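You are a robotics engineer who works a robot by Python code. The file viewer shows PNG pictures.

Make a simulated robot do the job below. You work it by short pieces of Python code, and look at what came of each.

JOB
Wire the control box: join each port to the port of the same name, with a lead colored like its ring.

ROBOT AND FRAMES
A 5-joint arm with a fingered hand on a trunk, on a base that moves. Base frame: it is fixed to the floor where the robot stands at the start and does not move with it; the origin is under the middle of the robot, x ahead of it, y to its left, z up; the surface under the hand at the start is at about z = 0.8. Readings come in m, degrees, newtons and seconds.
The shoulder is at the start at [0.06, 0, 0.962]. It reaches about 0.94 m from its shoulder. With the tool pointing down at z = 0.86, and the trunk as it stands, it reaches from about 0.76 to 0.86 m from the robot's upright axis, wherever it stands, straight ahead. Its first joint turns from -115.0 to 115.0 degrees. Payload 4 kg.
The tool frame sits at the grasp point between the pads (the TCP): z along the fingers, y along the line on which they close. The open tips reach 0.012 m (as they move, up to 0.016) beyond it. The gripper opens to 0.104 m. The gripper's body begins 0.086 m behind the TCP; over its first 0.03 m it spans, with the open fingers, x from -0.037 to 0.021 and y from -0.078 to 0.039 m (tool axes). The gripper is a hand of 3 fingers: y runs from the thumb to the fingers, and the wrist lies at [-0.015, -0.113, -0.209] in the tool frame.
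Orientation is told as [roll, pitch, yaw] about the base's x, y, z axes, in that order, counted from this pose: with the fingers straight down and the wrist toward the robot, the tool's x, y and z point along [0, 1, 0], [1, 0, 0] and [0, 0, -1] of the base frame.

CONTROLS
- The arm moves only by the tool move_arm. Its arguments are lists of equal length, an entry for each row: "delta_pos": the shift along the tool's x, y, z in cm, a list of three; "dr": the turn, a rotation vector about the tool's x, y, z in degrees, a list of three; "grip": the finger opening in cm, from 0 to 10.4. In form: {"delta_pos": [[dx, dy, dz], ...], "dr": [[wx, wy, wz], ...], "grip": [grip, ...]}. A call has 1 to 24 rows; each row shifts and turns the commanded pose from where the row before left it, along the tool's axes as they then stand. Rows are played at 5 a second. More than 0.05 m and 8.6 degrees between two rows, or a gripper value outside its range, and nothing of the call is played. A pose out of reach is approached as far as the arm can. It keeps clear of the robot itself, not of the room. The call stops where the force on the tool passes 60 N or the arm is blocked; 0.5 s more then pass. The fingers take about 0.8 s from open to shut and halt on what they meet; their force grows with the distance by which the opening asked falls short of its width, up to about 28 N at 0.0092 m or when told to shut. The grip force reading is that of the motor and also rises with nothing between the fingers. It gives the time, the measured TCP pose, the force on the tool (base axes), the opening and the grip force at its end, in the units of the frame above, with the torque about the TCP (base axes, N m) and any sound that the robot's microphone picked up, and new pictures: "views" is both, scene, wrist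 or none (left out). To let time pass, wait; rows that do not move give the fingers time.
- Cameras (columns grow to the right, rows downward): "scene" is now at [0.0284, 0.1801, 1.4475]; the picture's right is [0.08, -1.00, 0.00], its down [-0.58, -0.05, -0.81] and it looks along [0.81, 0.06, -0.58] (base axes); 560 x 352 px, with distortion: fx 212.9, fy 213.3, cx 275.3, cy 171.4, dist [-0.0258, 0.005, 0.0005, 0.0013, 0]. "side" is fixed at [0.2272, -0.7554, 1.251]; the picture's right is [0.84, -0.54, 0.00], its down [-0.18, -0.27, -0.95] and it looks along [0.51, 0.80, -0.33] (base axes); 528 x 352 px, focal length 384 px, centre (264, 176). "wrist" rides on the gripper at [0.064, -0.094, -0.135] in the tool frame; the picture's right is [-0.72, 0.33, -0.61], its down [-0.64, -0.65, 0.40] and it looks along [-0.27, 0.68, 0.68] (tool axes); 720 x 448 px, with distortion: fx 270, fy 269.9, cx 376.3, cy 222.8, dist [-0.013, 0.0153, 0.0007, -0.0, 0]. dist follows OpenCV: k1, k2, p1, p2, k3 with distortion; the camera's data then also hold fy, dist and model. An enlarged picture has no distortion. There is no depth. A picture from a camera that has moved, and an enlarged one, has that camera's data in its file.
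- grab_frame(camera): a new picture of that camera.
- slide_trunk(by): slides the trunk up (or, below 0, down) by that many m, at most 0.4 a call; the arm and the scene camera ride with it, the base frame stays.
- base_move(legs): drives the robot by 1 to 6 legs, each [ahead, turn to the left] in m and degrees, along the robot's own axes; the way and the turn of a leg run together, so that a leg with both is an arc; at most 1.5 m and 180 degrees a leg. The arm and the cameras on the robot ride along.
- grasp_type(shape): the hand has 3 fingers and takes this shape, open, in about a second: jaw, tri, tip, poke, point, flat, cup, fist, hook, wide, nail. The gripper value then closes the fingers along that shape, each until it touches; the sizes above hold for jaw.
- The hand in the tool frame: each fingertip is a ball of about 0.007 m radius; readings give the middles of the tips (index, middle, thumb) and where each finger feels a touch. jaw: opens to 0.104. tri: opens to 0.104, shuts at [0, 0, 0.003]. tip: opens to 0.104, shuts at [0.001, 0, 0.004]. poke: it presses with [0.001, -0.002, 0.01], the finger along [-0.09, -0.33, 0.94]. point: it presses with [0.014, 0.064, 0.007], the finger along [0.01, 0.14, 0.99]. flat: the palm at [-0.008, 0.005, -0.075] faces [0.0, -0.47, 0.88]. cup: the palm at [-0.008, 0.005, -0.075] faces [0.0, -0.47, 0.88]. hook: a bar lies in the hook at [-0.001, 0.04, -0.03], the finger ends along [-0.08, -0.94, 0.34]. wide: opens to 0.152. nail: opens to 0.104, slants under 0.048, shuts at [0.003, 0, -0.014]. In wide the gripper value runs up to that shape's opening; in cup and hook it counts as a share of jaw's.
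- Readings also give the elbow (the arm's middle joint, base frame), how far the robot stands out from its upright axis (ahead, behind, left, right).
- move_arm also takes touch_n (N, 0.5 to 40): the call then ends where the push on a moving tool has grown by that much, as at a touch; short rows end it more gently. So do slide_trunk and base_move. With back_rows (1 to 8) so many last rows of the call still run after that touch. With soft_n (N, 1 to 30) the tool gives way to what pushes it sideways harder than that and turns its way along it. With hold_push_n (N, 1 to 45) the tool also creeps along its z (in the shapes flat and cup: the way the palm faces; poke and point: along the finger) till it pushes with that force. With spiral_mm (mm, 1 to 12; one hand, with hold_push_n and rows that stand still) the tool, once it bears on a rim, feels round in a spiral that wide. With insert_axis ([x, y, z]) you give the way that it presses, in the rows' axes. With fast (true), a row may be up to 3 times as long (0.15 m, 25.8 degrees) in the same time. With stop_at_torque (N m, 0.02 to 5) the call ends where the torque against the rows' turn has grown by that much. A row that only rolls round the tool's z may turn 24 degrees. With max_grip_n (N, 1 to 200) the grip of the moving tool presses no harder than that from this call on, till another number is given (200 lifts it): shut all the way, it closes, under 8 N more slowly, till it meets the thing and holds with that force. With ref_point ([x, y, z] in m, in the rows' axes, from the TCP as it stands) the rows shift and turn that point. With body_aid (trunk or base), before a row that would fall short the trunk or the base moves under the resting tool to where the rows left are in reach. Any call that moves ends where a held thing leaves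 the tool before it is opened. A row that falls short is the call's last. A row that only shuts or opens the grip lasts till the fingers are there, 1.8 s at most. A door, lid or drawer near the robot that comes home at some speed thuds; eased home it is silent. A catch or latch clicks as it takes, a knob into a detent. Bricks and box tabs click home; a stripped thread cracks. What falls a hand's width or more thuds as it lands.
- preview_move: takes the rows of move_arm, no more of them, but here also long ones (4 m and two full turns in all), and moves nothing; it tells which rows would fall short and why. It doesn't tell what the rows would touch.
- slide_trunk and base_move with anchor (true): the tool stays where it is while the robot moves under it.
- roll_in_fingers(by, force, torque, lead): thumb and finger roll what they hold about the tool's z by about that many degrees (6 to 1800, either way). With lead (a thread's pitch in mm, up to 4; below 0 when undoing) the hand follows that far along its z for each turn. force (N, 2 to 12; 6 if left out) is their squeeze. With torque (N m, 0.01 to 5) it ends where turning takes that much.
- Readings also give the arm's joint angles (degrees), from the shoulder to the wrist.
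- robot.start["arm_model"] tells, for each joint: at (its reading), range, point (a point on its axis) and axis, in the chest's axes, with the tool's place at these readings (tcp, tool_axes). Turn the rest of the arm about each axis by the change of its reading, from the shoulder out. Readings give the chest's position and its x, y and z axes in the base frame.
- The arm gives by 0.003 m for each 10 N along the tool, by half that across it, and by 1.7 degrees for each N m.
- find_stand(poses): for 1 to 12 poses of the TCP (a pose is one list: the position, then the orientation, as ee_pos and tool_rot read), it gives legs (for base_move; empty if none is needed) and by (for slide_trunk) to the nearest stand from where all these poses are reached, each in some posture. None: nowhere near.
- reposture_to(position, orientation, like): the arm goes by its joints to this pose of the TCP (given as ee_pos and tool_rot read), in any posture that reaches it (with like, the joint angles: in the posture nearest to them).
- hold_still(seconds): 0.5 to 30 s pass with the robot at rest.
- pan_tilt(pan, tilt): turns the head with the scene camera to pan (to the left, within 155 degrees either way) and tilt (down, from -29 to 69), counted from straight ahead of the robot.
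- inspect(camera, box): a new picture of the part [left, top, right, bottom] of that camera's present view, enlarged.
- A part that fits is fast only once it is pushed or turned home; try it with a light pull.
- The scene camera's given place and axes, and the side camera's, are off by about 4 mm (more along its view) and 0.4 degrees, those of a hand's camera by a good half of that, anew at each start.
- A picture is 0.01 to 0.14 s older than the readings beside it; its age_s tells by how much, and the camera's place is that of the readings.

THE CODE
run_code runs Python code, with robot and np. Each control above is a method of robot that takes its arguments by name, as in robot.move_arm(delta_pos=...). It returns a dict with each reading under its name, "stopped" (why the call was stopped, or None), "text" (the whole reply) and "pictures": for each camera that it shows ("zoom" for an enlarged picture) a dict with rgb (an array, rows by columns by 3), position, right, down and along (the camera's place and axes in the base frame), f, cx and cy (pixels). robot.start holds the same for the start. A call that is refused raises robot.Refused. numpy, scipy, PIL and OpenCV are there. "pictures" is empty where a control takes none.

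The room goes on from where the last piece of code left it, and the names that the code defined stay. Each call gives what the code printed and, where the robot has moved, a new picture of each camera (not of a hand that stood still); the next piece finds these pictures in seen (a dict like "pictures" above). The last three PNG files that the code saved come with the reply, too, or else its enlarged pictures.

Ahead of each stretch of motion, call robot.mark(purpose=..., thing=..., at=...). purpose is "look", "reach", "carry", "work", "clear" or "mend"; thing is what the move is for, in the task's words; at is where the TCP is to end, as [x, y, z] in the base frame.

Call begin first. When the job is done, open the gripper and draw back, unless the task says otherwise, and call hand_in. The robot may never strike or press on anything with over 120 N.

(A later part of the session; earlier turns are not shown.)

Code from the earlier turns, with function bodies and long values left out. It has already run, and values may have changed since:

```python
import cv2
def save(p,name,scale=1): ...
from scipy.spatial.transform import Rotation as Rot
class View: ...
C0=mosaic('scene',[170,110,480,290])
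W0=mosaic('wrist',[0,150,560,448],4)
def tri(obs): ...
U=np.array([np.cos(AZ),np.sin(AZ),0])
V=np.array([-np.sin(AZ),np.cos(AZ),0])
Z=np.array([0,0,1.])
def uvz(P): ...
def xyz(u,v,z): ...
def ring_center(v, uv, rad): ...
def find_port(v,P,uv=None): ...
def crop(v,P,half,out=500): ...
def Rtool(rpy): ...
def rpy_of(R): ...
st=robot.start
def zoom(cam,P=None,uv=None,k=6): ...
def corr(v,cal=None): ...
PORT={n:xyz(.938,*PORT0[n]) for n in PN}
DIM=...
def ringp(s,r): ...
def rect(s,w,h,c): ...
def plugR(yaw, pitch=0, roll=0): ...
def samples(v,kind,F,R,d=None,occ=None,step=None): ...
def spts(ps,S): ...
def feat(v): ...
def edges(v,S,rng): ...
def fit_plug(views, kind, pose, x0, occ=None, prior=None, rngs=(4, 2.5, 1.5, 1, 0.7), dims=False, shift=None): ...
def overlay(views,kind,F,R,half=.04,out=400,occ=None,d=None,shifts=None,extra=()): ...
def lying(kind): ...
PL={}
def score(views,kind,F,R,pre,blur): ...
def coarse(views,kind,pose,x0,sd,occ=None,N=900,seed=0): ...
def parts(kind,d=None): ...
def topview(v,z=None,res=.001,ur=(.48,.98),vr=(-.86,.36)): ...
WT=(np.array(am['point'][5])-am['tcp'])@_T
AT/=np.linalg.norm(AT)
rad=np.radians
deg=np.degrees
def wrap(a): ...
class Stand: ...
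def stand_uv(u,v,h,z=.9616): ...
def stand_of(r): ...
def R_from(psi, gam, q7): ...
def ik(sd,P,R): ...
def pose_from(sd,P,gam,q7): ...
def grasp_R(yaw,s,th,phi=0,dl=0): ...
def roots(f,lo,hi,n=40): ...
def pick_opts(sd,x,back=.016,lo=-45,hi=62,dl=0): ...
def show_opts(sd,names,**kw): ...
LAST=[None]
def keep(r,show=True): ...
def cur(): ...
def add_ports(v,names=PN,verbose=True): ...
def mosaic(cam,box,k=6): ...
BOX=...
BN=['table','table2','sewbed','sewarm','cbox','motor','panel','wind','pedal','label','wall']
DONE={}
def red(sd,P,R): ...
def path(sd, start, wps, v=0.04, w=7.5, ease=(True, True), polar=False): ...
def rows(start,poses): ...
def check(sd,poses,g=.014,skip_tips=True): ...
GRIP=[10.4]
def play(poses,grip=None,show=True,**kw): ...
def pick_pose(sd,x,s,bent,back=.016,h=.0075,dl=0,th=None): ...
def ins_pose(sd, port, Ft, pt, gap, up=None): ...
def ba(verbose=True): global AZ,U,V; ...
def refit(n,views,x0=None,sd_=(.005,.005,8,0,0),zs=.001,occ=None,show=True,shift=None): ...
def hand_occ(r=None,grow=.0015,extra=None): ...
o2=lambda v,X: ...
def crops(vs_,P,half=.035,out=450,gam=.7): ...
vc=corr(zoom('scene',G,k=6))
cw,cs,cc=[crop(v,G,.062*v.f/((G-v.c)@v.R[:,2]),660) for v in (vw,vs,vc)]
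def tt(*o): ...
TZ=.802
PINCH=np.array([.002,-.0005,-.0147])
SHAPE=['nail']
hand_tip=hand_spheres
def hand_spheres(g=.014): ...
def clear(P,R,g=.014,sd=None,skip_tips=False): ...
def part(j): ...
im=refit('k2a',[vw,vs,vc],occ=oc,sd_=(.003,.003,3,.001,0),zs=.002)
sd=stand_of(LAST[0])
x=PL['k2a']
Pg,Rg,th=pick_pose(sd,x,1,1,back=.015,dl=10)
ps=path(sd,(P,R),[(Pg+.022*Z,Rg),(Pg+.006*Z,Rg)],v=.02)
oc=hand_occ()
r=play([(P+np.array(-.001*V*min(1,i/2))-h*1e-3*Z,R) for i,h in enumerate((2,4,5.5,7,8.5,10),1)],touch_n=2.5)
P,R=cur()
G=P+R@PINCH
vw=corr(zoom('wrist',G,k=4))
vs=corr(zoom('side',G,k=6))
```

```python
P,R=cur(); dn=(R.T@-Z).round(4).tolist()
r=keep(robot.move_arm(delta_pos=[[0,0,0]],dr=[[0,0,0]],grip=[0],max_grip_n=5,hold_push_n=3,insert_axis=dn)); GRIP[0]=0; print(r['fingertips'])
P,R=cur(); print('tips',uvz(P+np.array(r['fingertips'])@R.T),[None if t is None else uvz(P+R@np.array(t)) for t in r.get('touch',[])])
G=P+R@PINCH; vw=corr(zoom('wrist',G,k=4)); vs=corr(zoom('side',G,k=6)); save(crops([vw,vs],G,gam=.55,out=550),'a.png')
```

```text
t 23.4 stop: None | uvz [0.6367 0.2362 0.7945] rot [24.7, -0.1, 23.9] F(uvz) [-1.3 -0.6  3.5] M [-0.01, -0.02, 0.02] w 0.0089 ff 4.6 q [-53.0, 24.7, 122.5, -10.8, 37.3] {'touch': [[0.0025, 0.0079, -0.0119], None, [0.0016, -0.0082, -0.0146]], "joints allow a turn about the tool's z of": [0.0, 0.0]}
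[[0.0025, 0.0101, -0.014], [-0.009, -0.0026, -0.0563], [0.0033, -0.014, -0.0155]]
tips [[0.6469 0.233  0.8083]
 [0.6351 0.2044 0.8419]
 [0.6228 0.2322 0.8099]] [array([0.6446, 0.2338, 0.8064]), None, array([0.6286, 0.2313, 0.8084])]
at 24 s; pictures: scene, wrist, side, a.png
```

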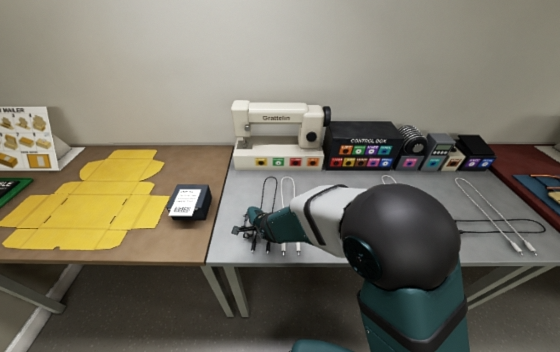

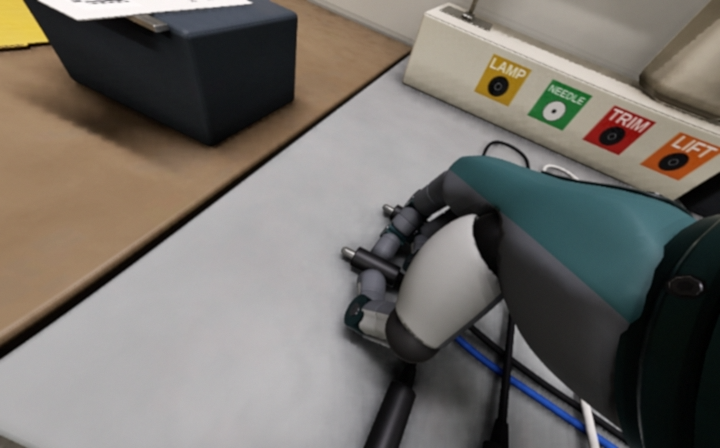

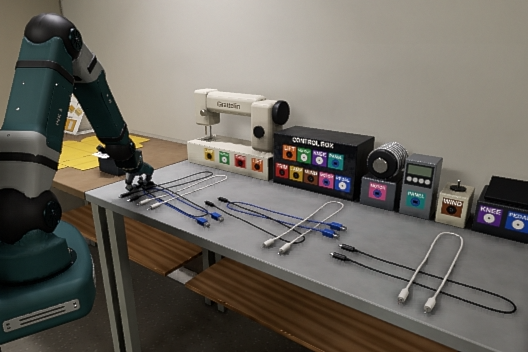

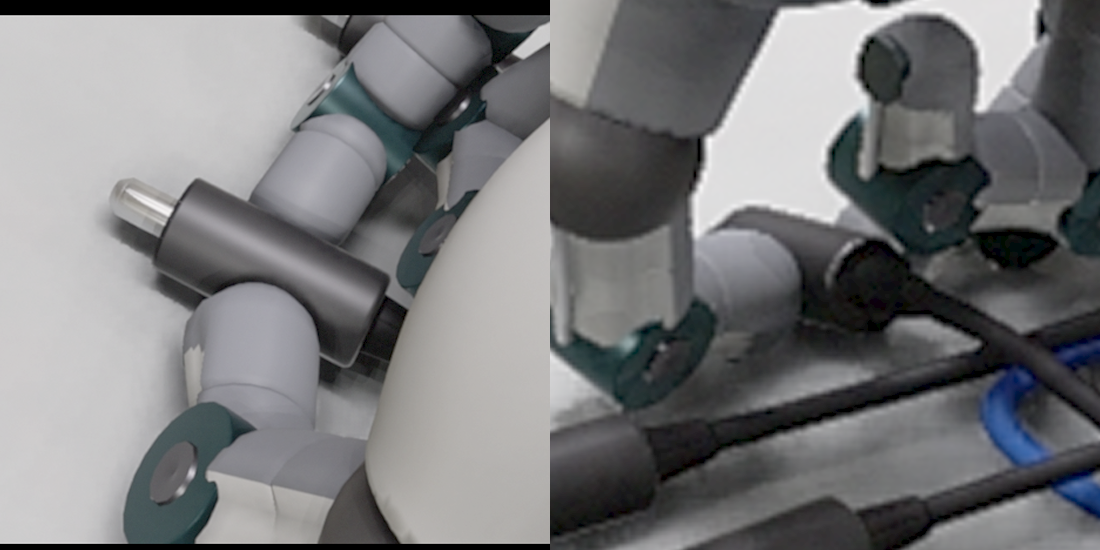

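```python
P,R=cur()
r=play([(P+h*1e-3*Z,R) for h in (4,10,17,24)],0); print(r['fingertips'])
P,R=cur()
G=P+R@PINCH; vw=corr(zoom('wrist',G,k=4)); vs=corr(zoom('side',G,k=6)); save(crops([vw,vs],G,gam=.55,out=550),'a.png')
```

```text
t 25.3 stop: None | uvz [0.637  0.2357 0.8153] rot [24.7, 0.0, 23.9] F(uvz) [-1.1  0.2 -0.7] M [0.03, 0.02, 0.0] w 0.0081 ff 5.0 q [-53.0, 21.5, 122.3, -7.3, 37.3] {'touch': [[0.0044, 0.0049, -0.0128], None, [0.0022, -0.0072, -0.0152]], "joints allow a turn about the tool's z of": [0.0, 0.0]}
  err mm [ 0.4 -0.5 -3.2] deg [-0.04  0.09 -0.  ]
[[0.0033, 0.0102, -0.0132], [-0.009, -0.0026, -0.0563], [0.0033, -0.013, -0.0154]]
at 26 s; pictures: scene, wrist, side, a.png
```

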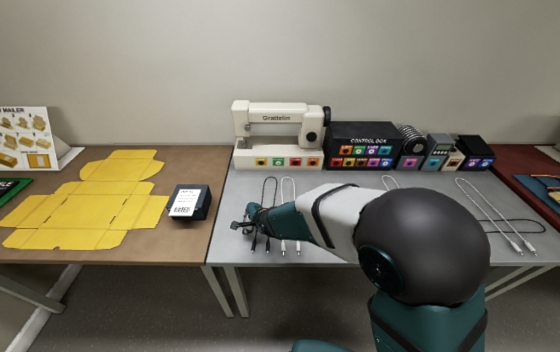

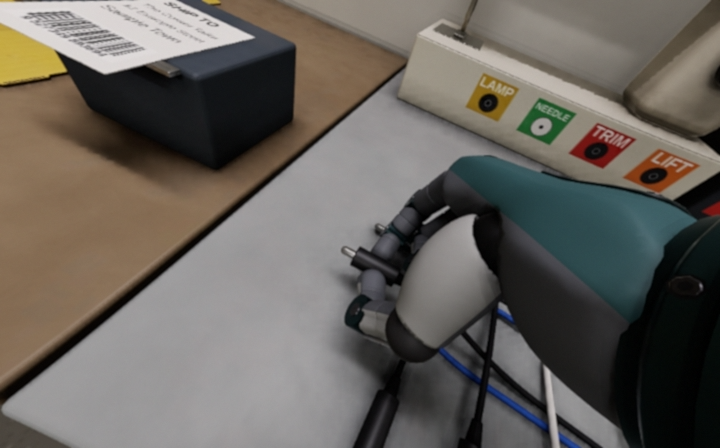

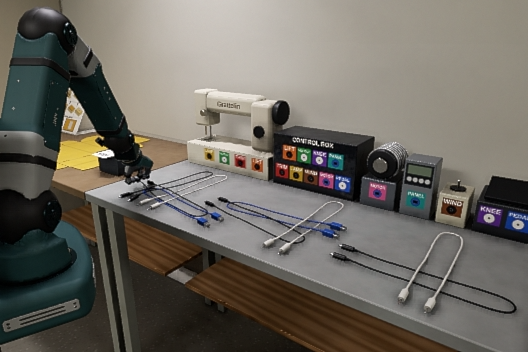

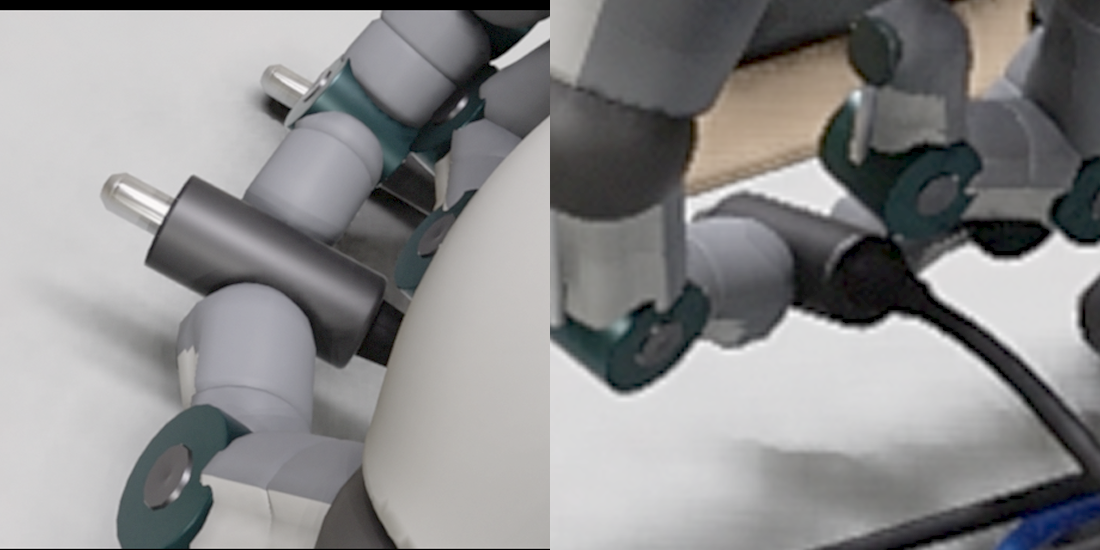

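```python
robot.mark(purpose='carry',thing='black lead, first plug, to the machine TRIM port',at=(PORT['dTRIM']-.05*U).round(3).tolist())
P,R=cur()
r=play([(P+.004*Z,R),(P+.008*Z,R)],0,max_grip_n=12); print(r['fingertips'])
def edges(v,S,rng,kind=None):
    t=np.arange(-rng-1,rng+1.01,.25); q=(S[:,None,4:6]+t[None,:,None]*S[:,None,6:8]).astype(np.float32)
    s=cv2.remap(feat(v),q[...,0],q[...,1],cv2.INTER_LINEAR,borderMode=cv2.BORDER_REPLICATE); d=s[:,8:]-s[:,:-8]; g=np.linalg.norm(d,axis=2); t=t[4:-4]
    g=g*polar(KIND[0],d,s[:,:-8],(S[:,0]!=1)[:,None])
    pk=np.zeros_like(g); m=(g[:,1:-1]>=g[:,2:])&(g[:,1:-1]>=g[:,:-2]); pk[:,1:-1]=g[:,1:-1]*m
    sc=np.minimum(pk,90)*np.exp(-.5*(t/(rng*.8))**2); i=np.argmax(sc,1); gi=pk[np.arange(len(S)),i]
    return t[i],np.clip((gi-6)/25,0,1)
KIND=['k']
def polar(kind,d,inside,body):
    # d: outside minus inside; favour edges that fit the plug's colour
    if kind=='k': w=np.where(d.sum(-1)>0,1,.15)
    elif kind=='w': w=np.where(inside.mean(-1)>150,1,.3)*np.where(d.sum(-1)<0,1,.6)
    else: w=np.where((d[...,2]-d[...,0])<-.35*np.linalg.norm(d,axis=-1),1,.1)
    return np.where(body,w,.8)
def score(views,kind,F,R,pre,blur):
    tot=0
    for v,(X,N,B) in zip(views,pre):
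        if len(X)==0: continue
        q=v.proj(F+X@R.T); mm=v.f/np.linalg.norm(F-v.c)*1e-3; h=max(1.,blur*mm)
        a=(q+N*h).astype(np.float32); b=(q-N*h).astype(np.float32); f=feat(v)
        o=cv2.remap(f,a[None,:,0],a[None,:,1],cv2.INTER_LINEAR,borderMode=cv2.BORDER_REPLICATE)[0]; i=cv2.remap(f,b[None,:,0],b[None,:,1],cv2.INTER_LINEAR,borderMode=cv2.BORDER_REPLICATE)[0]
        tot+=np.sum(np.sqrt(np.minimum(np.linalg.norm(o-i,axis=1),120))*polar(kind,o-i,i,B))
    return tot
def coarse(views,kind,pose,x0,sd,occ=None,N=900,seed=0):
    KIND[0]=kind; rng=np.random.default_rng(seed); x=np.array(x0,float); sd=np.array(sd,float)
    for sc,bl in ((1,1.4),(.4,.8),(.15,.4)):
        F,R=pose(x); pre=[]
        for v in views:
            S,mm=samples(v,kind,F,R,None,occ,step=1.2*v.f/np.linalg.norm(F-v.c)*1e-3); pre.append((spts(parts(kind),S),S[:,6:8],S[:,0]!=1))
        c=x+np.vstack([0*x,rng.uniform(-1,1,(N,len(x)))*sd*sc]); s=[score(views,kind,*pose(y),pre,bl) for y in c]; x=c[int(np.argmax(s))]
    return x
def inhand_R(x):  # x: pinch point xyz, back, theta (from +x toward +z), delta (toward +y), roll ; columns: axis, left, up in the tool frame
    th,dl=rad(x[4]),rad(x[5]); p=np.array([np.cos(th)*np.cos(dl),np.sin(dl),np.sin(th)*np.cos(dl)]); up=np.array([np.sin(th),0,-np.cos(th)])*np.sign(np.cos(th))
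    return Rot.from_rotvec(p*rad(x[6])).as_matrix()@np.array([p,np.cross(up,p),up]).T
def inhand_F(x): return x[:3]+x[3]*inhand_R(x)[:,0]
H={}
def fit_hand(kind,views,x0=None,sd_=(.001,.001,.002,.003,14,10,0),shift=None,out=450,extra=(),ysd=.0005,half=.035):
    r=LAST[0]; P,R=cur(); ft=np.array(r['fingertips']); mid=(ft[0]+ft[2])/2+[0,.0005,0]; oc=hand_occ(grow=.0008)
    x0=np.array(H['x'] if x0 is None else x0,float); x0[:3]=mid if x0[2]==0 else x0[:3]
    pose=lambda x:(P+R@inhand_F(x),R@inhand_R(x))
    def prior(x):
        B=inhand_R(x); d=(x[:3]-mid)@B
        return [d[0]/1e-4,d[1]/ysd,d[2]/.0025,x[6]/(8 if kind=='b' else .01),x[5]/25]
    x0=coarse(views[:1],kind,pose,x0,sd_,occ=oc,N=1200)
    sh=[1e-5]+[.0015]*(len(views)-1) if shift is None else shift
    x,q=fit_plug(views,kind,pose,x0,occ=oc,prior=prior,rngs=(2,2,1.5,1,.7,.5),shift=sh)
    H['x']=x[:7]; H['F']=inhand_F(x); H['B']=inhand_R(x); H['kind']=kind; H['shift']=x[7:]; F,B=pose(x)
    print('in hand: off',((x[:3]-mid)@H['B']*1e3).round(1),'back %.1f th %.1f dl %.1f roll %.1f'%(x[3]*1e3,*x[4:7]),q,'shifts',(x[9:]*1e3).round(1))
    return overlay(views,kind,F,B,out=out,occ=oc,shifts=x[7:],extra=extra,half=half)
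P,R=cur(); G=P+R@PINCH; vw=corr(zoom('wrist',G+.008*R[:,0],k=5)); vs=corr(zoom('side',G,k=6)); vc=corr(zoom('scene',G,k=6))
x0=[0,0,0,.015,20,10,0]
fit_hand('k',[vw],x0)
save(fit_hand('k',[vw,vs,vc],x0,out=550),'a.png')
```

```text
t 26.5 stop: None | uvz [0.6366 0.2357 0.825 ] rot [24.7, 0.0, 23.9] F(uvz) [-0.7 -0.1 -0.6] M [0.06, 0.01, 0.01] w 0.0067 ff 12.3 q [-53.0, 20.4, 122.1, -6.0, 37.3] {'touch': [[0.005, 0.0045, -0.0146], None, [0.0035, -0.0091, -0.0146]], "joints allow a turn about the tool's z of": [0.0, 0.0]}
  err mm [-0.4 -0.   1.7] deg [0. 0. 0.]
[[0.0049, 0.0085, -0.0131], [-0.0087, -0.0027, -0.0578], [0.0034, -0.0132, -0.0161]]
in hand: off [-0.   0.2  1.7] back 14.2 th 21.0 dl -4.3 roll -0.0 [('wrist', 108, 0.88)] shifts []
in hand: off [-0.   0.2  1.7] back 14.1 th 20.5 dl -4.6 roll -0.0 [('wrist', 105, 0.86), ('side', 47, 0.87)] shifts [-0.4  0.3  0.   0. ]
at 27 s; pictures: scene, wrist, side, a.png
```

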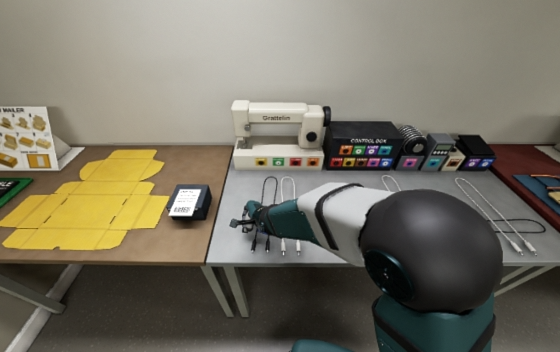

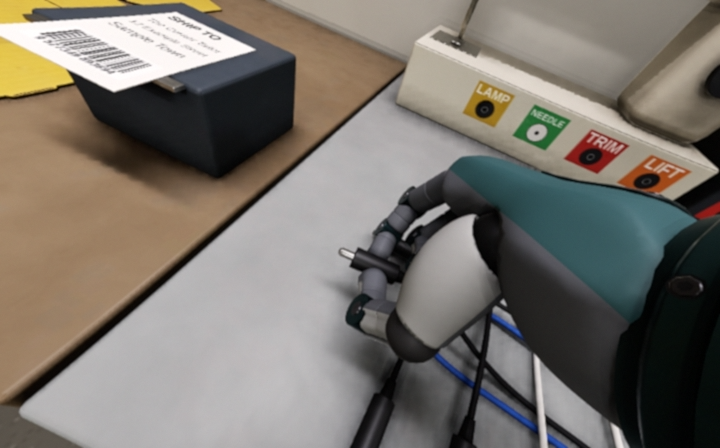

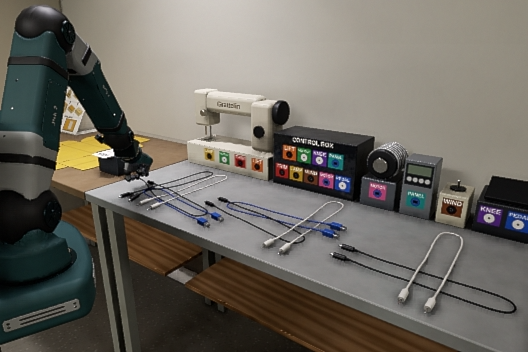

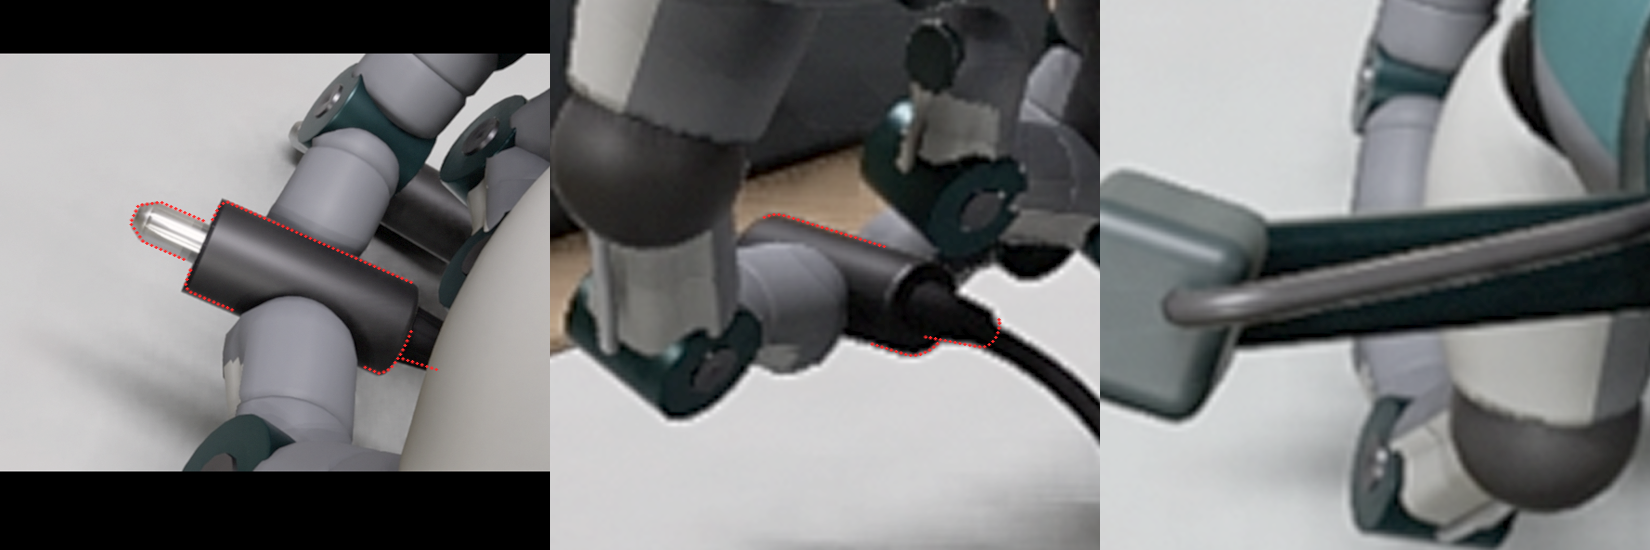

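```python
def ins_pose(sd,port,Ft,pt,gap,off=np.zeros(3)):
    b=np.cross(pt,[0,1.,0]); b/=np.linalg.norm(b); Bt=np.array([pt,np.cross(b,pt),b]).T
    def pose(ro): R=plugR(0,0,ro)@Bt.T; return PORT[port]+off-gap*U-R@Ft,R
    o=[pose(ro) for ro in roots(lambda ro:ik(sd,*pose(ro))['off'],-180,180,73)]
    return max(o,key=lambda p:-(p[1]@AT)[2]) if o else None
P,R=cur(); sd=stand_of(LAST[0]); Ft,pt=H['F'],H['B'][:,0]
print(clear(*ins_pose(sd,'dTRIM',Ft,pt,0),.008,sd,True))
Pi,Ri=ins_pose(sd,'dTRIM',Ft,pt,.024)
Pv,Rv=ins_pose(sd,'dTRIM',Ft,pt,.06); Pv=Pv+.004*Z
mid=(P+Pv)/2; mid[2]=.855; a,b=red(sd,P,R),red(sd,Pv,Rv)
ps=path(sd,(P,R),[(mid,pose_from(sd,mid,*((a+b)/2)[3:])),(Pv,Rv),(Pi,Ri)],v=.024); check(sd,ps,.008)
r=play(ps,0); print(r['fingertips'])
def views_at(F,cams=('wrist','side','scene')):
    return [corr(zoom(c,F,k=5 if c=='wrist' else 6)) for c in cams]
P,R=cur(); F=P+R@H['F']; vs_=views_at(F+.004*U)
save(fit_hand('k',vs_,out=550,extra=[PORT['dTRIM']],half=.05),'a.png')
```

```text
(-0.0152, 'sewarm', 'camera')
rows 18 min margin 26 min r 0.40 clear (0.0088, 'sewarm', 'camera') at row 17 end q [-30.  54.  55.  58. 115.]
t 31.0 stop: None | uvz [0.8995 0.0536 0.8328] rot [16.7, 41.6, -74.4] F(uvz) [-0.6 -0.6 -1.1] M [0.0, 0.0, 0.01] w 0.0066 ff 11.8 q [-30.2, 53.4, 55.6, 57.3, 115.2] {'touch': [[0.004, 0.0048, -0.0136], None, [0.0023, -0.0077, -0.0149]], "joints allow a turn about the tool's z of": [0.0, 0.0]}
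  err mm [ 0.2  0.6 -0.1] deg [ 0.11 -0.17 -0.26]
[[0.0045, 0.0093, -0.0124], [-0.009, -0.0013, -0.0594], [0.0029, -0.0132, -0.0156]]
in hand: off [-0.   0.3  0. ] back 14.2 th 20.6 dl -0.8 roll -0.0 [('wrist', 109, 0.61), ('side', 13, 0.85), ('scene', 46, 0.83)] shifts [-1.3 -0.9 -0.2  0.1]
at 31 s; pictures: scene, wrist, side, a.png
```

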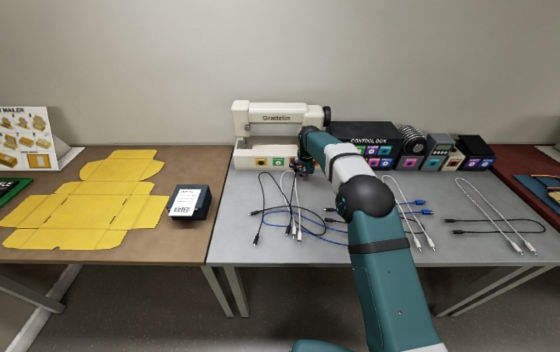

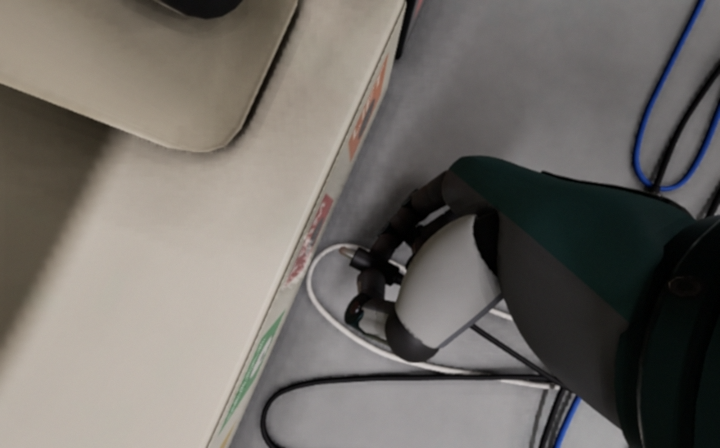

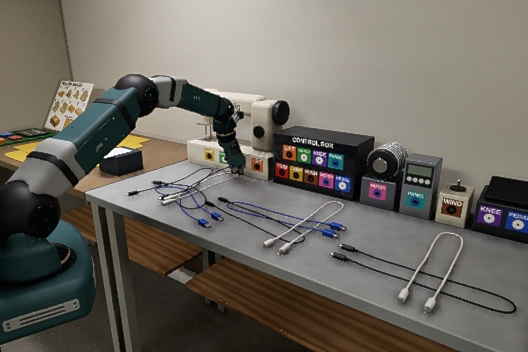

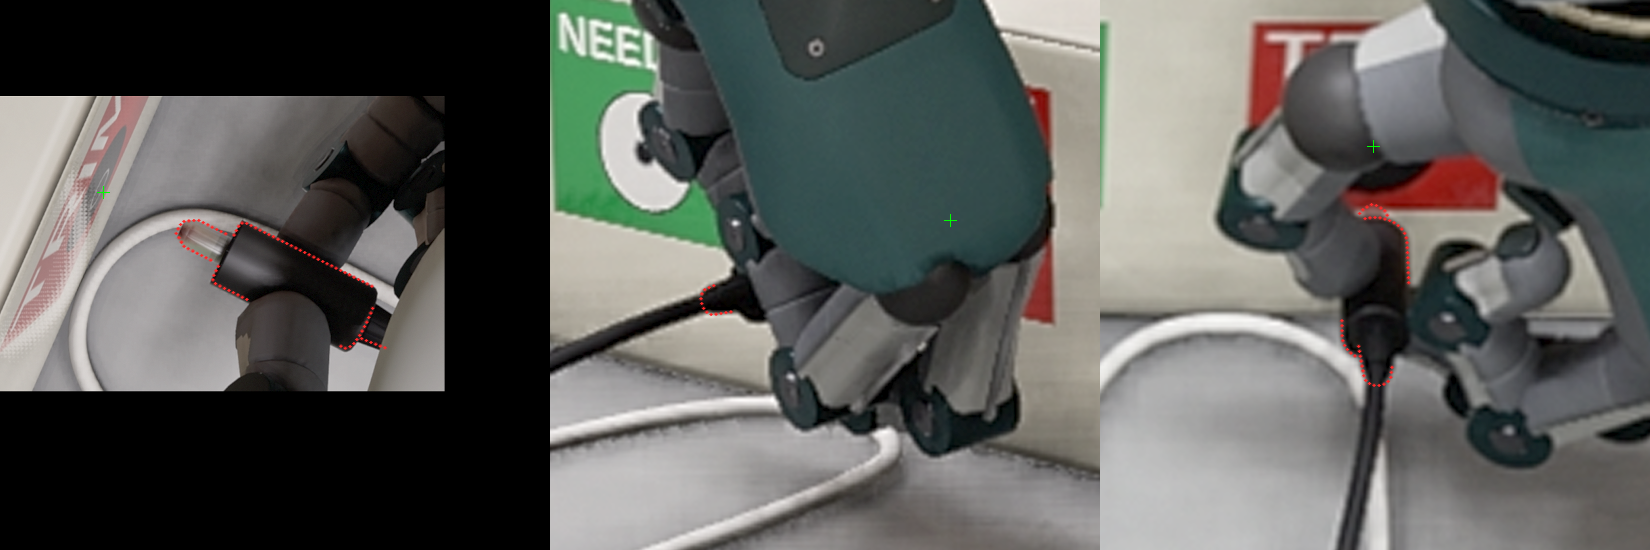

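```python
vS=corr(mosaic('side',[185,80,300,180],6)); vC=corr(mosaic('scene',[225,90,340,185],6))
def draw_box(im,v,b,col=(255,0,0)):
    c=np.array([[xyz(u,vv,z) for z in b[4:]] for u in b[:2] for vv in b[2:4]]).reshape(-1,3); q=np.round(v.proj(c)).astype(int)
    for i in range(8):
        for j in (1,2,4):
            if i&j==0: cv2.line(im,tuple(q[i]),tuple(q[i|j]),col,1)
ims=[]
Hs=hand_spheres(.008); P,R=cur()
for v in (vS,vC,corr(C0)):
    c=crop(v,xyz(.96,.08,.96),.19*v.f/np.linalg.norm(xyz(.96,.08,.96)-v.c),660); im=c.rgb.copy()
    draw_box(im,c,(.975,1.015,0,.24,.98,1.04)); draw_box(im,c,(.962,1.03,-.065,.005,.885,1.04),(0,255,0))
    Q=P+R@Hs[44,:3]; cv2.circle(im,tuple(np.round(c.proj(Q)).astype(int)),int(c.f*Hs[44,3]/((Q-c.c)@c.R[:,2])),(255,255,0),1); ims.append(im)
save(np.hstack(ims),'a.png'); print(uvz(Q))
```

```text
[0.9195 0.0239 1.0217]
at 31 s; pictures: a.png
```

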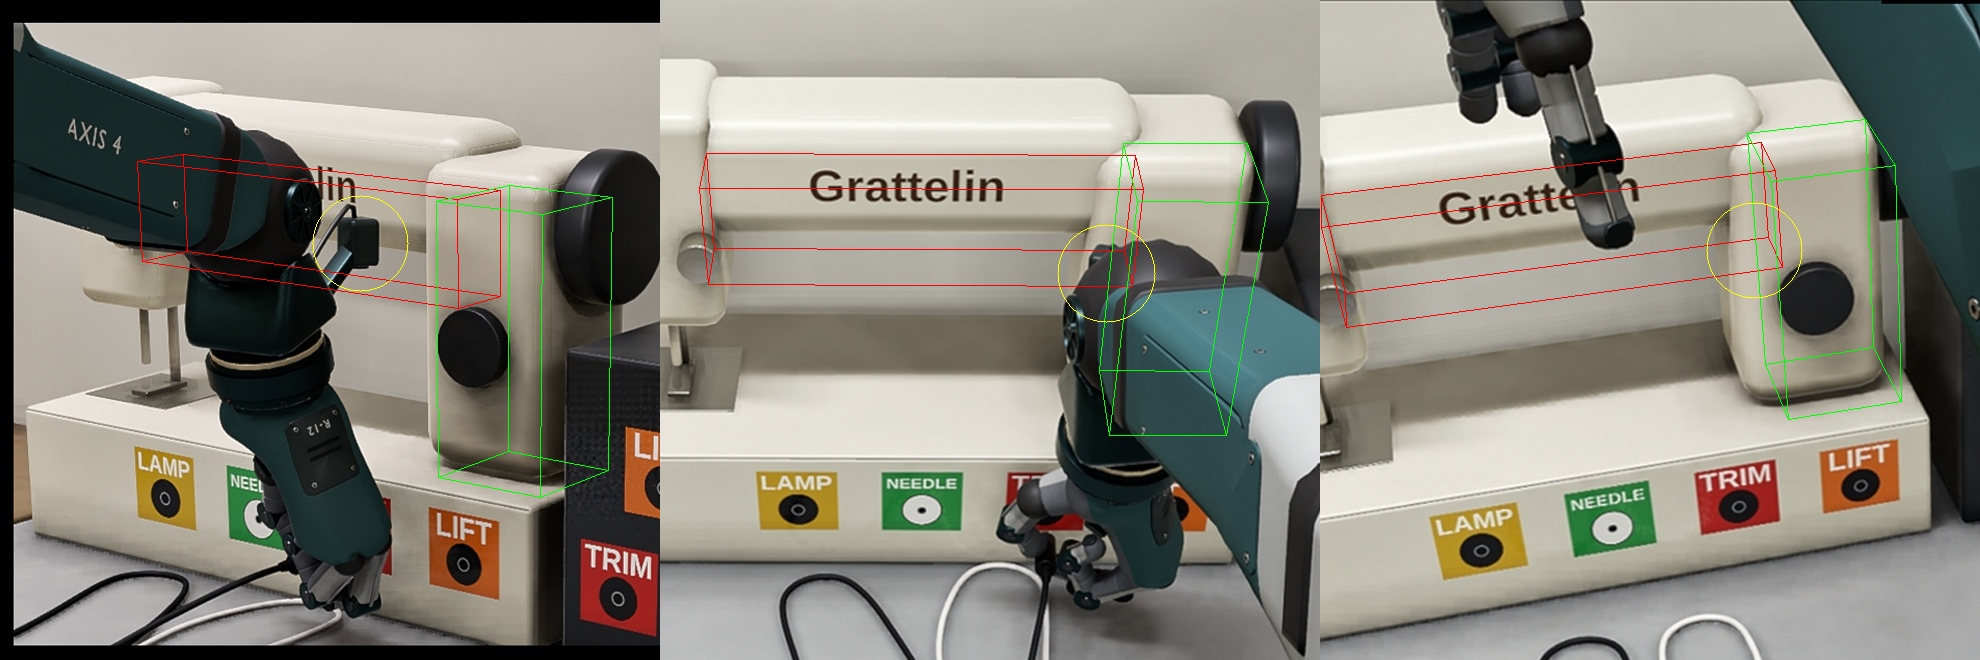

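```python
cS,cC,cC0=[crop(v,xyz(.96,.08,.96),.19*v.f/np.linalg.norm(xyz(.96,.08,.96)-v.c),660) for v in (vS,vC,corr(C0))]
print('knob',uvz(tri([(cS,(470,348)),(cC0,(498,299))])[0]),'text',uvz(tri([(cS,(351,186)),(cC,(337,188))])[0]))
print('pillar foot',uvz(cC0.on_z([(440,398),(555,384)],.882)),'pillar top',uvz(tri([(cS,(432,172)),(cC,(447,168))])[0]))
print('camera box',uvz(cS.on_plane([(355,218),(379,222),(379,268),(355,265)],xyz(0,.024,0),V)))
s=ba()
def port_in(v,n,rr=(.012,.0036)):
    a=np.linspace(0,2*np.pi,60); return [v.proj(PORT[n]+r_*(np.cos(a)[:,None]*V+np.sin(a)[:,None]*Z)) for r_ in rr]
vw=corr(mosaic('wrist',[200,40,420,440],3)); im=np.clip((vw.rgb/255.)**.7*255,0,255).astype(np.uint8)
for n in ('dTRIM','dLIFT','dNEEDLE'):
    for q in port_in(vw,n):
        for x in q[::3]: cv2.circle(im,tuple(np.round(x).astype(int)),1,(0,255,255),-1)
# the bed's top front edge and foot
for z in (.8,.802,.882,.884):
    q=vw.proj(np.array([xyz(PORT['dTRIM']@U,v_,z) for v_ in np.arange(-.07,.2,.01)]))
    for x in q: cv2.circle(im,tuple(np.round(x).astype(int)),1,(0,0,255),-1)
save(im,'a.png')
```

```text
knob [ 0.9628 -0.0174  0.9622] text [0.9793 0.0785 1.0389]
pillar foot [[ 0.9955  0.0156  0.882 ]
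 [ 0.9909 -0.056   0.882 ]] pillar top [0.9781 0.0201 1.0518]
camera box [[0.916  0.024  1.0354]
 [0.9364 0.024  1.0304]
 [0.9357 0.024  1.0055]
 [0.9152 0.024  1.0103]]
side [-0.1  -0.14 -0.09] [-2.6  2.6 -4.3] scene [ 0.19 -0.02 -0.24] [0.5 0.2 1.6] wrist [ 0.09  0.34 -0.17] [-0.5  1.1  1.3]
az 21.87 u0,z0,z1 [0.9369 0.8463 0.9114] v(cTRIM) -0.1340 sd [0.9 0.7 0.6 1.9] rms 0.33 max 1.2
at 31 s; pictures: a.png
```

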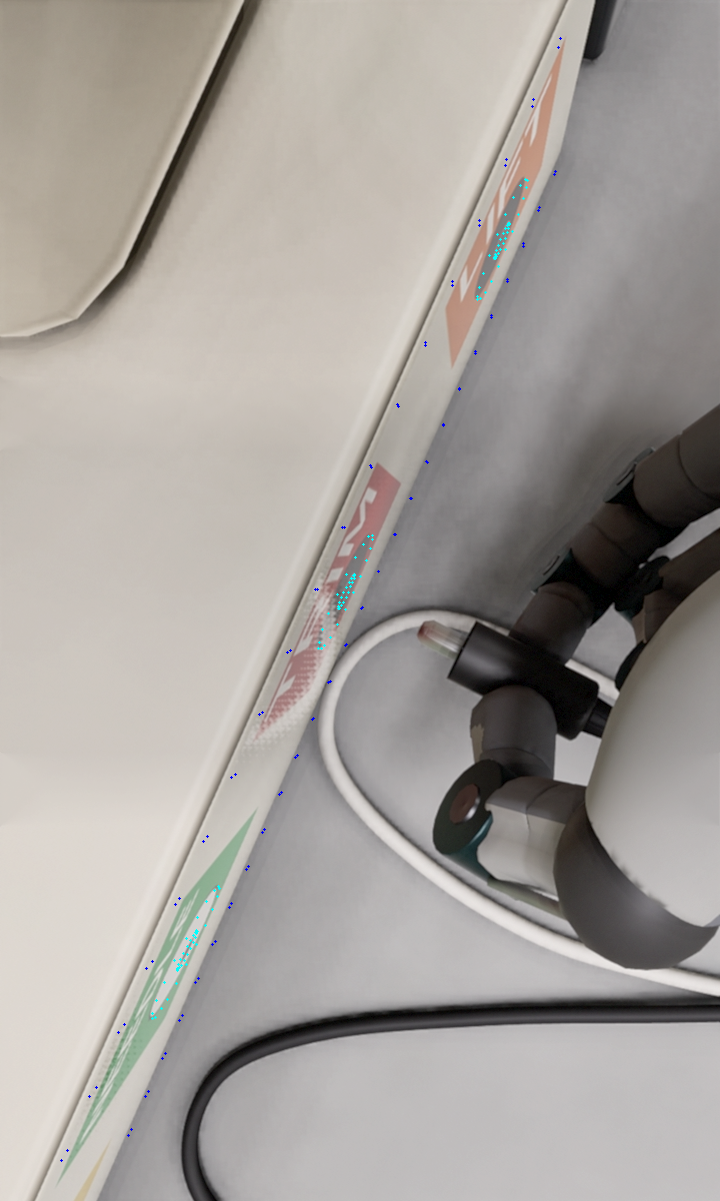

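```python
BOX[3]=(.975,1.05,-.13,.31,.8,1.08); BOX.append((.961,.98,-.038,.003,.942,.983)); BN.append('knob'); BOX.append((.96,1.04,.23,.31,.95,1.08)); BN.append('sewhead')
_hs=hand_spheres
def hand_spheres(g=.014):
    Hs=_hs(g); Hs[44]=np.array([67,-100,-143,19])*1e-3; Hs[45:,3]=.012; return Hs
vs_=[corr(v) for v in vs_]
fit_hand('k',vs_)
Ft,pt=H['F'],H['B'][:,0]; OFF=np.array(-.0007*Z+.0006*U)
print(clear(*ins_pose(sd,'dTRIM',Ft,pt,0),.008,sd,True))
Pi,Ri=ins_pose(sd,'dTRIM',Ft,pt,.012,OFF)
ps=path(sd,cur(),[(Pi,Ri)],v=.008,w=3); check(sd,ps,.008)
r=play(ps,0); print(r['fingertips'])
def rel(port):
    P,R=cur(); F=P+R@H['F']; p=R@H['B'][:,0]; T=F+p*DIM[H['kind']][3]; q=uvz(p); l=uvz(R@H['B'][:,1])
    print('tip-port uvz mm',(uvz(T-PORT[port])*1e3).round(1),'face gap %.1f'%(-(F-PORT[port])@U*1e3),'yaw %.1f pitch %.1f'%(deg(np.arctan2(q[1],q[0])),deg(np.arcsin(q[2]))),'roll %.1f'%deg(np.arcsin(l[2])) if H['kind']=='b' else '')
P,R=cur(); F=P+R@H['F']; vs_=views_at(F+.004*U)
save(fit_hand('k',vs_,out=550,extra=[PORT['dTRIM']],half=.035,sd_=(.0005,.0005,.001,.001,4,4,0)),'a.png'); rel('dTRIM')
```

```text
in hand: off [-0.   0.4  0.3] back 13.9 th 20.1 dl -1.3 roll -0.0 [('wrist', 108, 0.61), ('side', 14, 0.21), ('scene', 47, 0.83)] shifts [ 0.7 -0.3  0.   0.2]
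(0.0081, 'sewbed', 'index4')
rows 4 min margin 40 min r 0.64 clear (0.0195, 'sewbed', 'index4') at row 3 end q [-30.  56.  51.  58. 111.]
t 32.4 stop: None | uvz [0.912  0.0511 0.8334] rot [18.8, 41.0, -69.7] F(uvz) [ 0.   0.5 -0.9] M [0.01, 0.0, 0.02] w 0.0066 ff 12.0 q [-29.6, 55.7, 51.6, 57.7, 111.0] {'touch': [[0.004, 0.006, -0.0141], None, [0.0029, -0.008, -0.0155]], "joints allow a turn about the tool's z of": [0.0, 0.0]}
  err mm [-0.9  0.1  0.1] deg [-0.11  0.06  0.22]
[[0.0045, 0.0093, -0.0124], [-0.009, -0.0013, -0.0594], [0.0029, -0.0132, -0.0156]]
in hand: off [-0.  -0.2  2.2] back 15.3 th 21.2 dl -0.2 roll 0.0 [('wrist', 123, 0.72), ('side', 7, 0.71), ('scene', 47, 0.68)] shifts [-0.7  0.6 -0.5  0.8]
tip-port uvz mm [-1.4 -1.6 -0.3] face gap 10.9 yaw 0.2 pitch -1.7
at 33 s; pictures: scene, wrist, side, a.png
```

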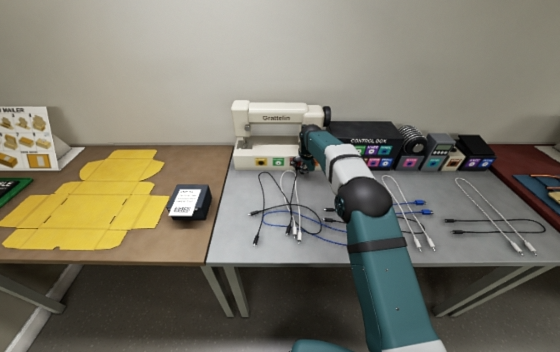

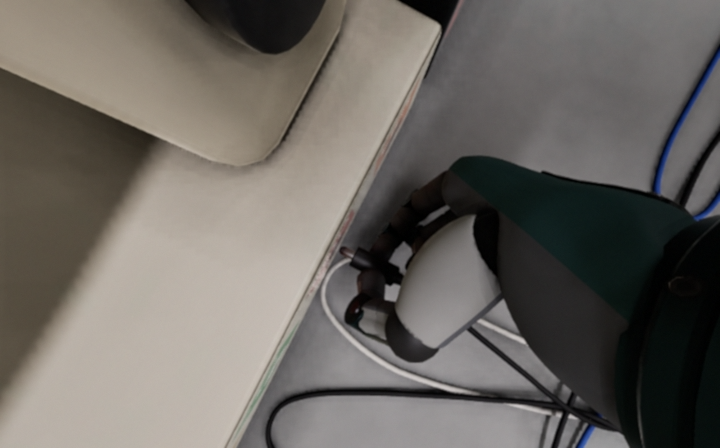

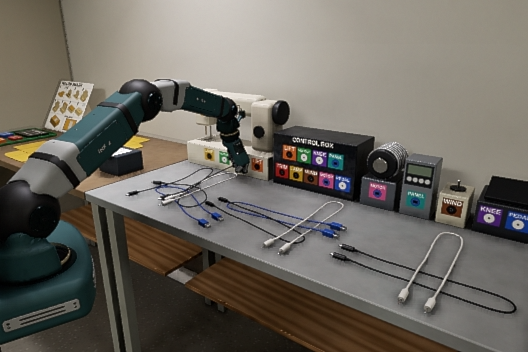

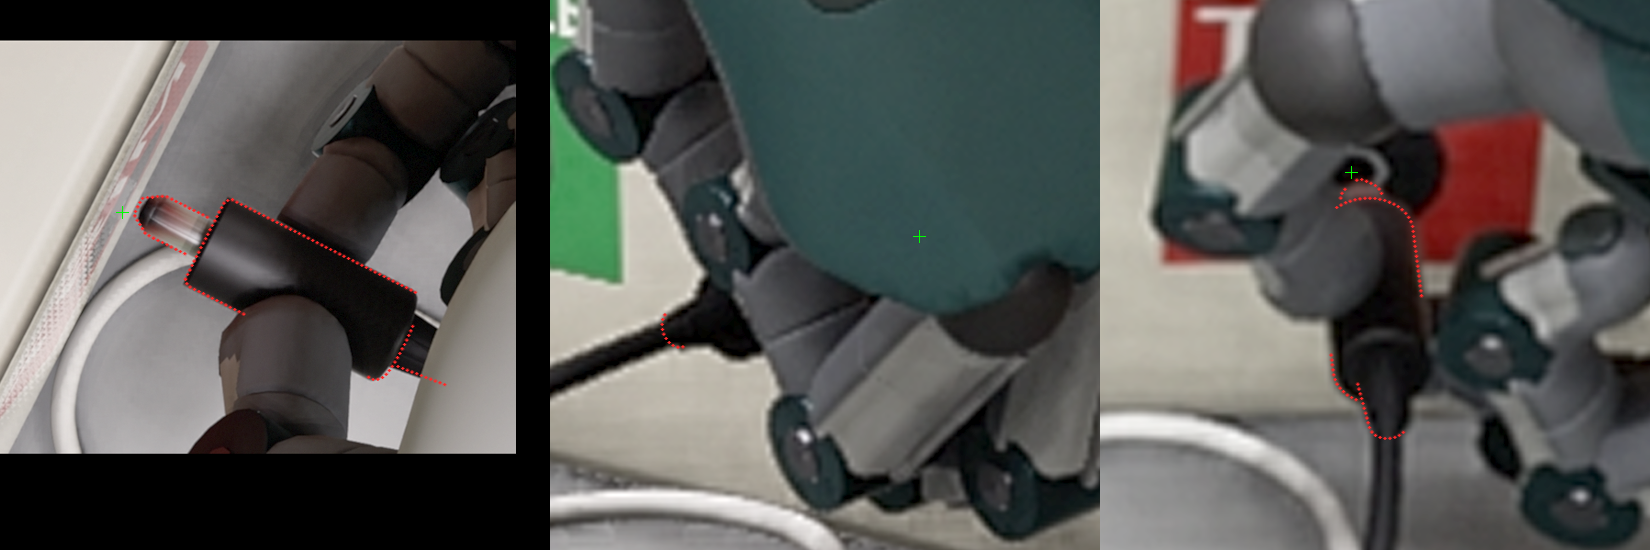

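```python
P,R=cur(); c,Rc=vs_[0].raw; print('cam in tool',((c-P)@R*1e3).round(2),deg(Rot.from_matrix(R.T@Rc).as_rotvec()).round(2))
P0,R0_=np.array(st['ee_pos']),Rtool(st['tool_rot']); print('start      ',((W0.c-P0)@R0_*1e3).round(2),deg(Rot.from_matrix(R0_.T@W0.R).as_rotvec()).round(2))
v=vs_[2]
for n in ('dNEEDLE','dLIFT','dLAMP'):
    c=v.proj(PORT[n])
    if 30<c[0]<530: uv,sc,fr,me=find_port(v,PORT[n]); print(n,(uv-c)/v.f*np.linalg.norm(PORT[n]-v.c)*1e3,sc,fr,me)
c=crop(v,PORT['dTRIM'],.018*v.f/np.linalg.norm(PORT[n]-v.c),600); im=np.clip((c.rgb/255.)**.55*255,0,255).astype(np.uint8); im2=im.copy()
for q in port_in(c,'dTRIM'):
    for x in q[::2]: cv2.circle(im2,tuple(np.round(x).astype(int)),1,(0,255,255),-1)
c=crop(vs_[0],PORT['dTRIM'],.018*vs_[0].f/np.linalg.norm(PORT['dTRIM']-vs_[0].c),600); im3=np.clip((c.rgb/255.)**.8*255,0,255).astype(np.uint8)
for q in port_in(c,'dTRIM'):
    for x in q[::2]: cv2.circle(im3,tuple(np.round(x).astype(int)),1,(0,255,255),-1)
save(np.hstack([im,im2,im3]),'a.png')
```

```text
cam in tool [  64.75  -92.76 -134.22] [-38.75  48.   134.3 ]
start       [  64.31  -95.71 -135.17] [-38.86  47.78 134.36]
dNEEDLE [ 0.2425 -0.2968] 0.9532185336011355 1.0 0.09703695815243019
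dLIFT [ 3.2755 -0.5004] 0.9299854892382985 0.8055555555555556 0.5407628337004853
dLAMP [ 0.1506 -0.3325] 1.0004921095999866 0.9722222222222222 0.07998615988278587
at 33 s; pictures: a.png
```

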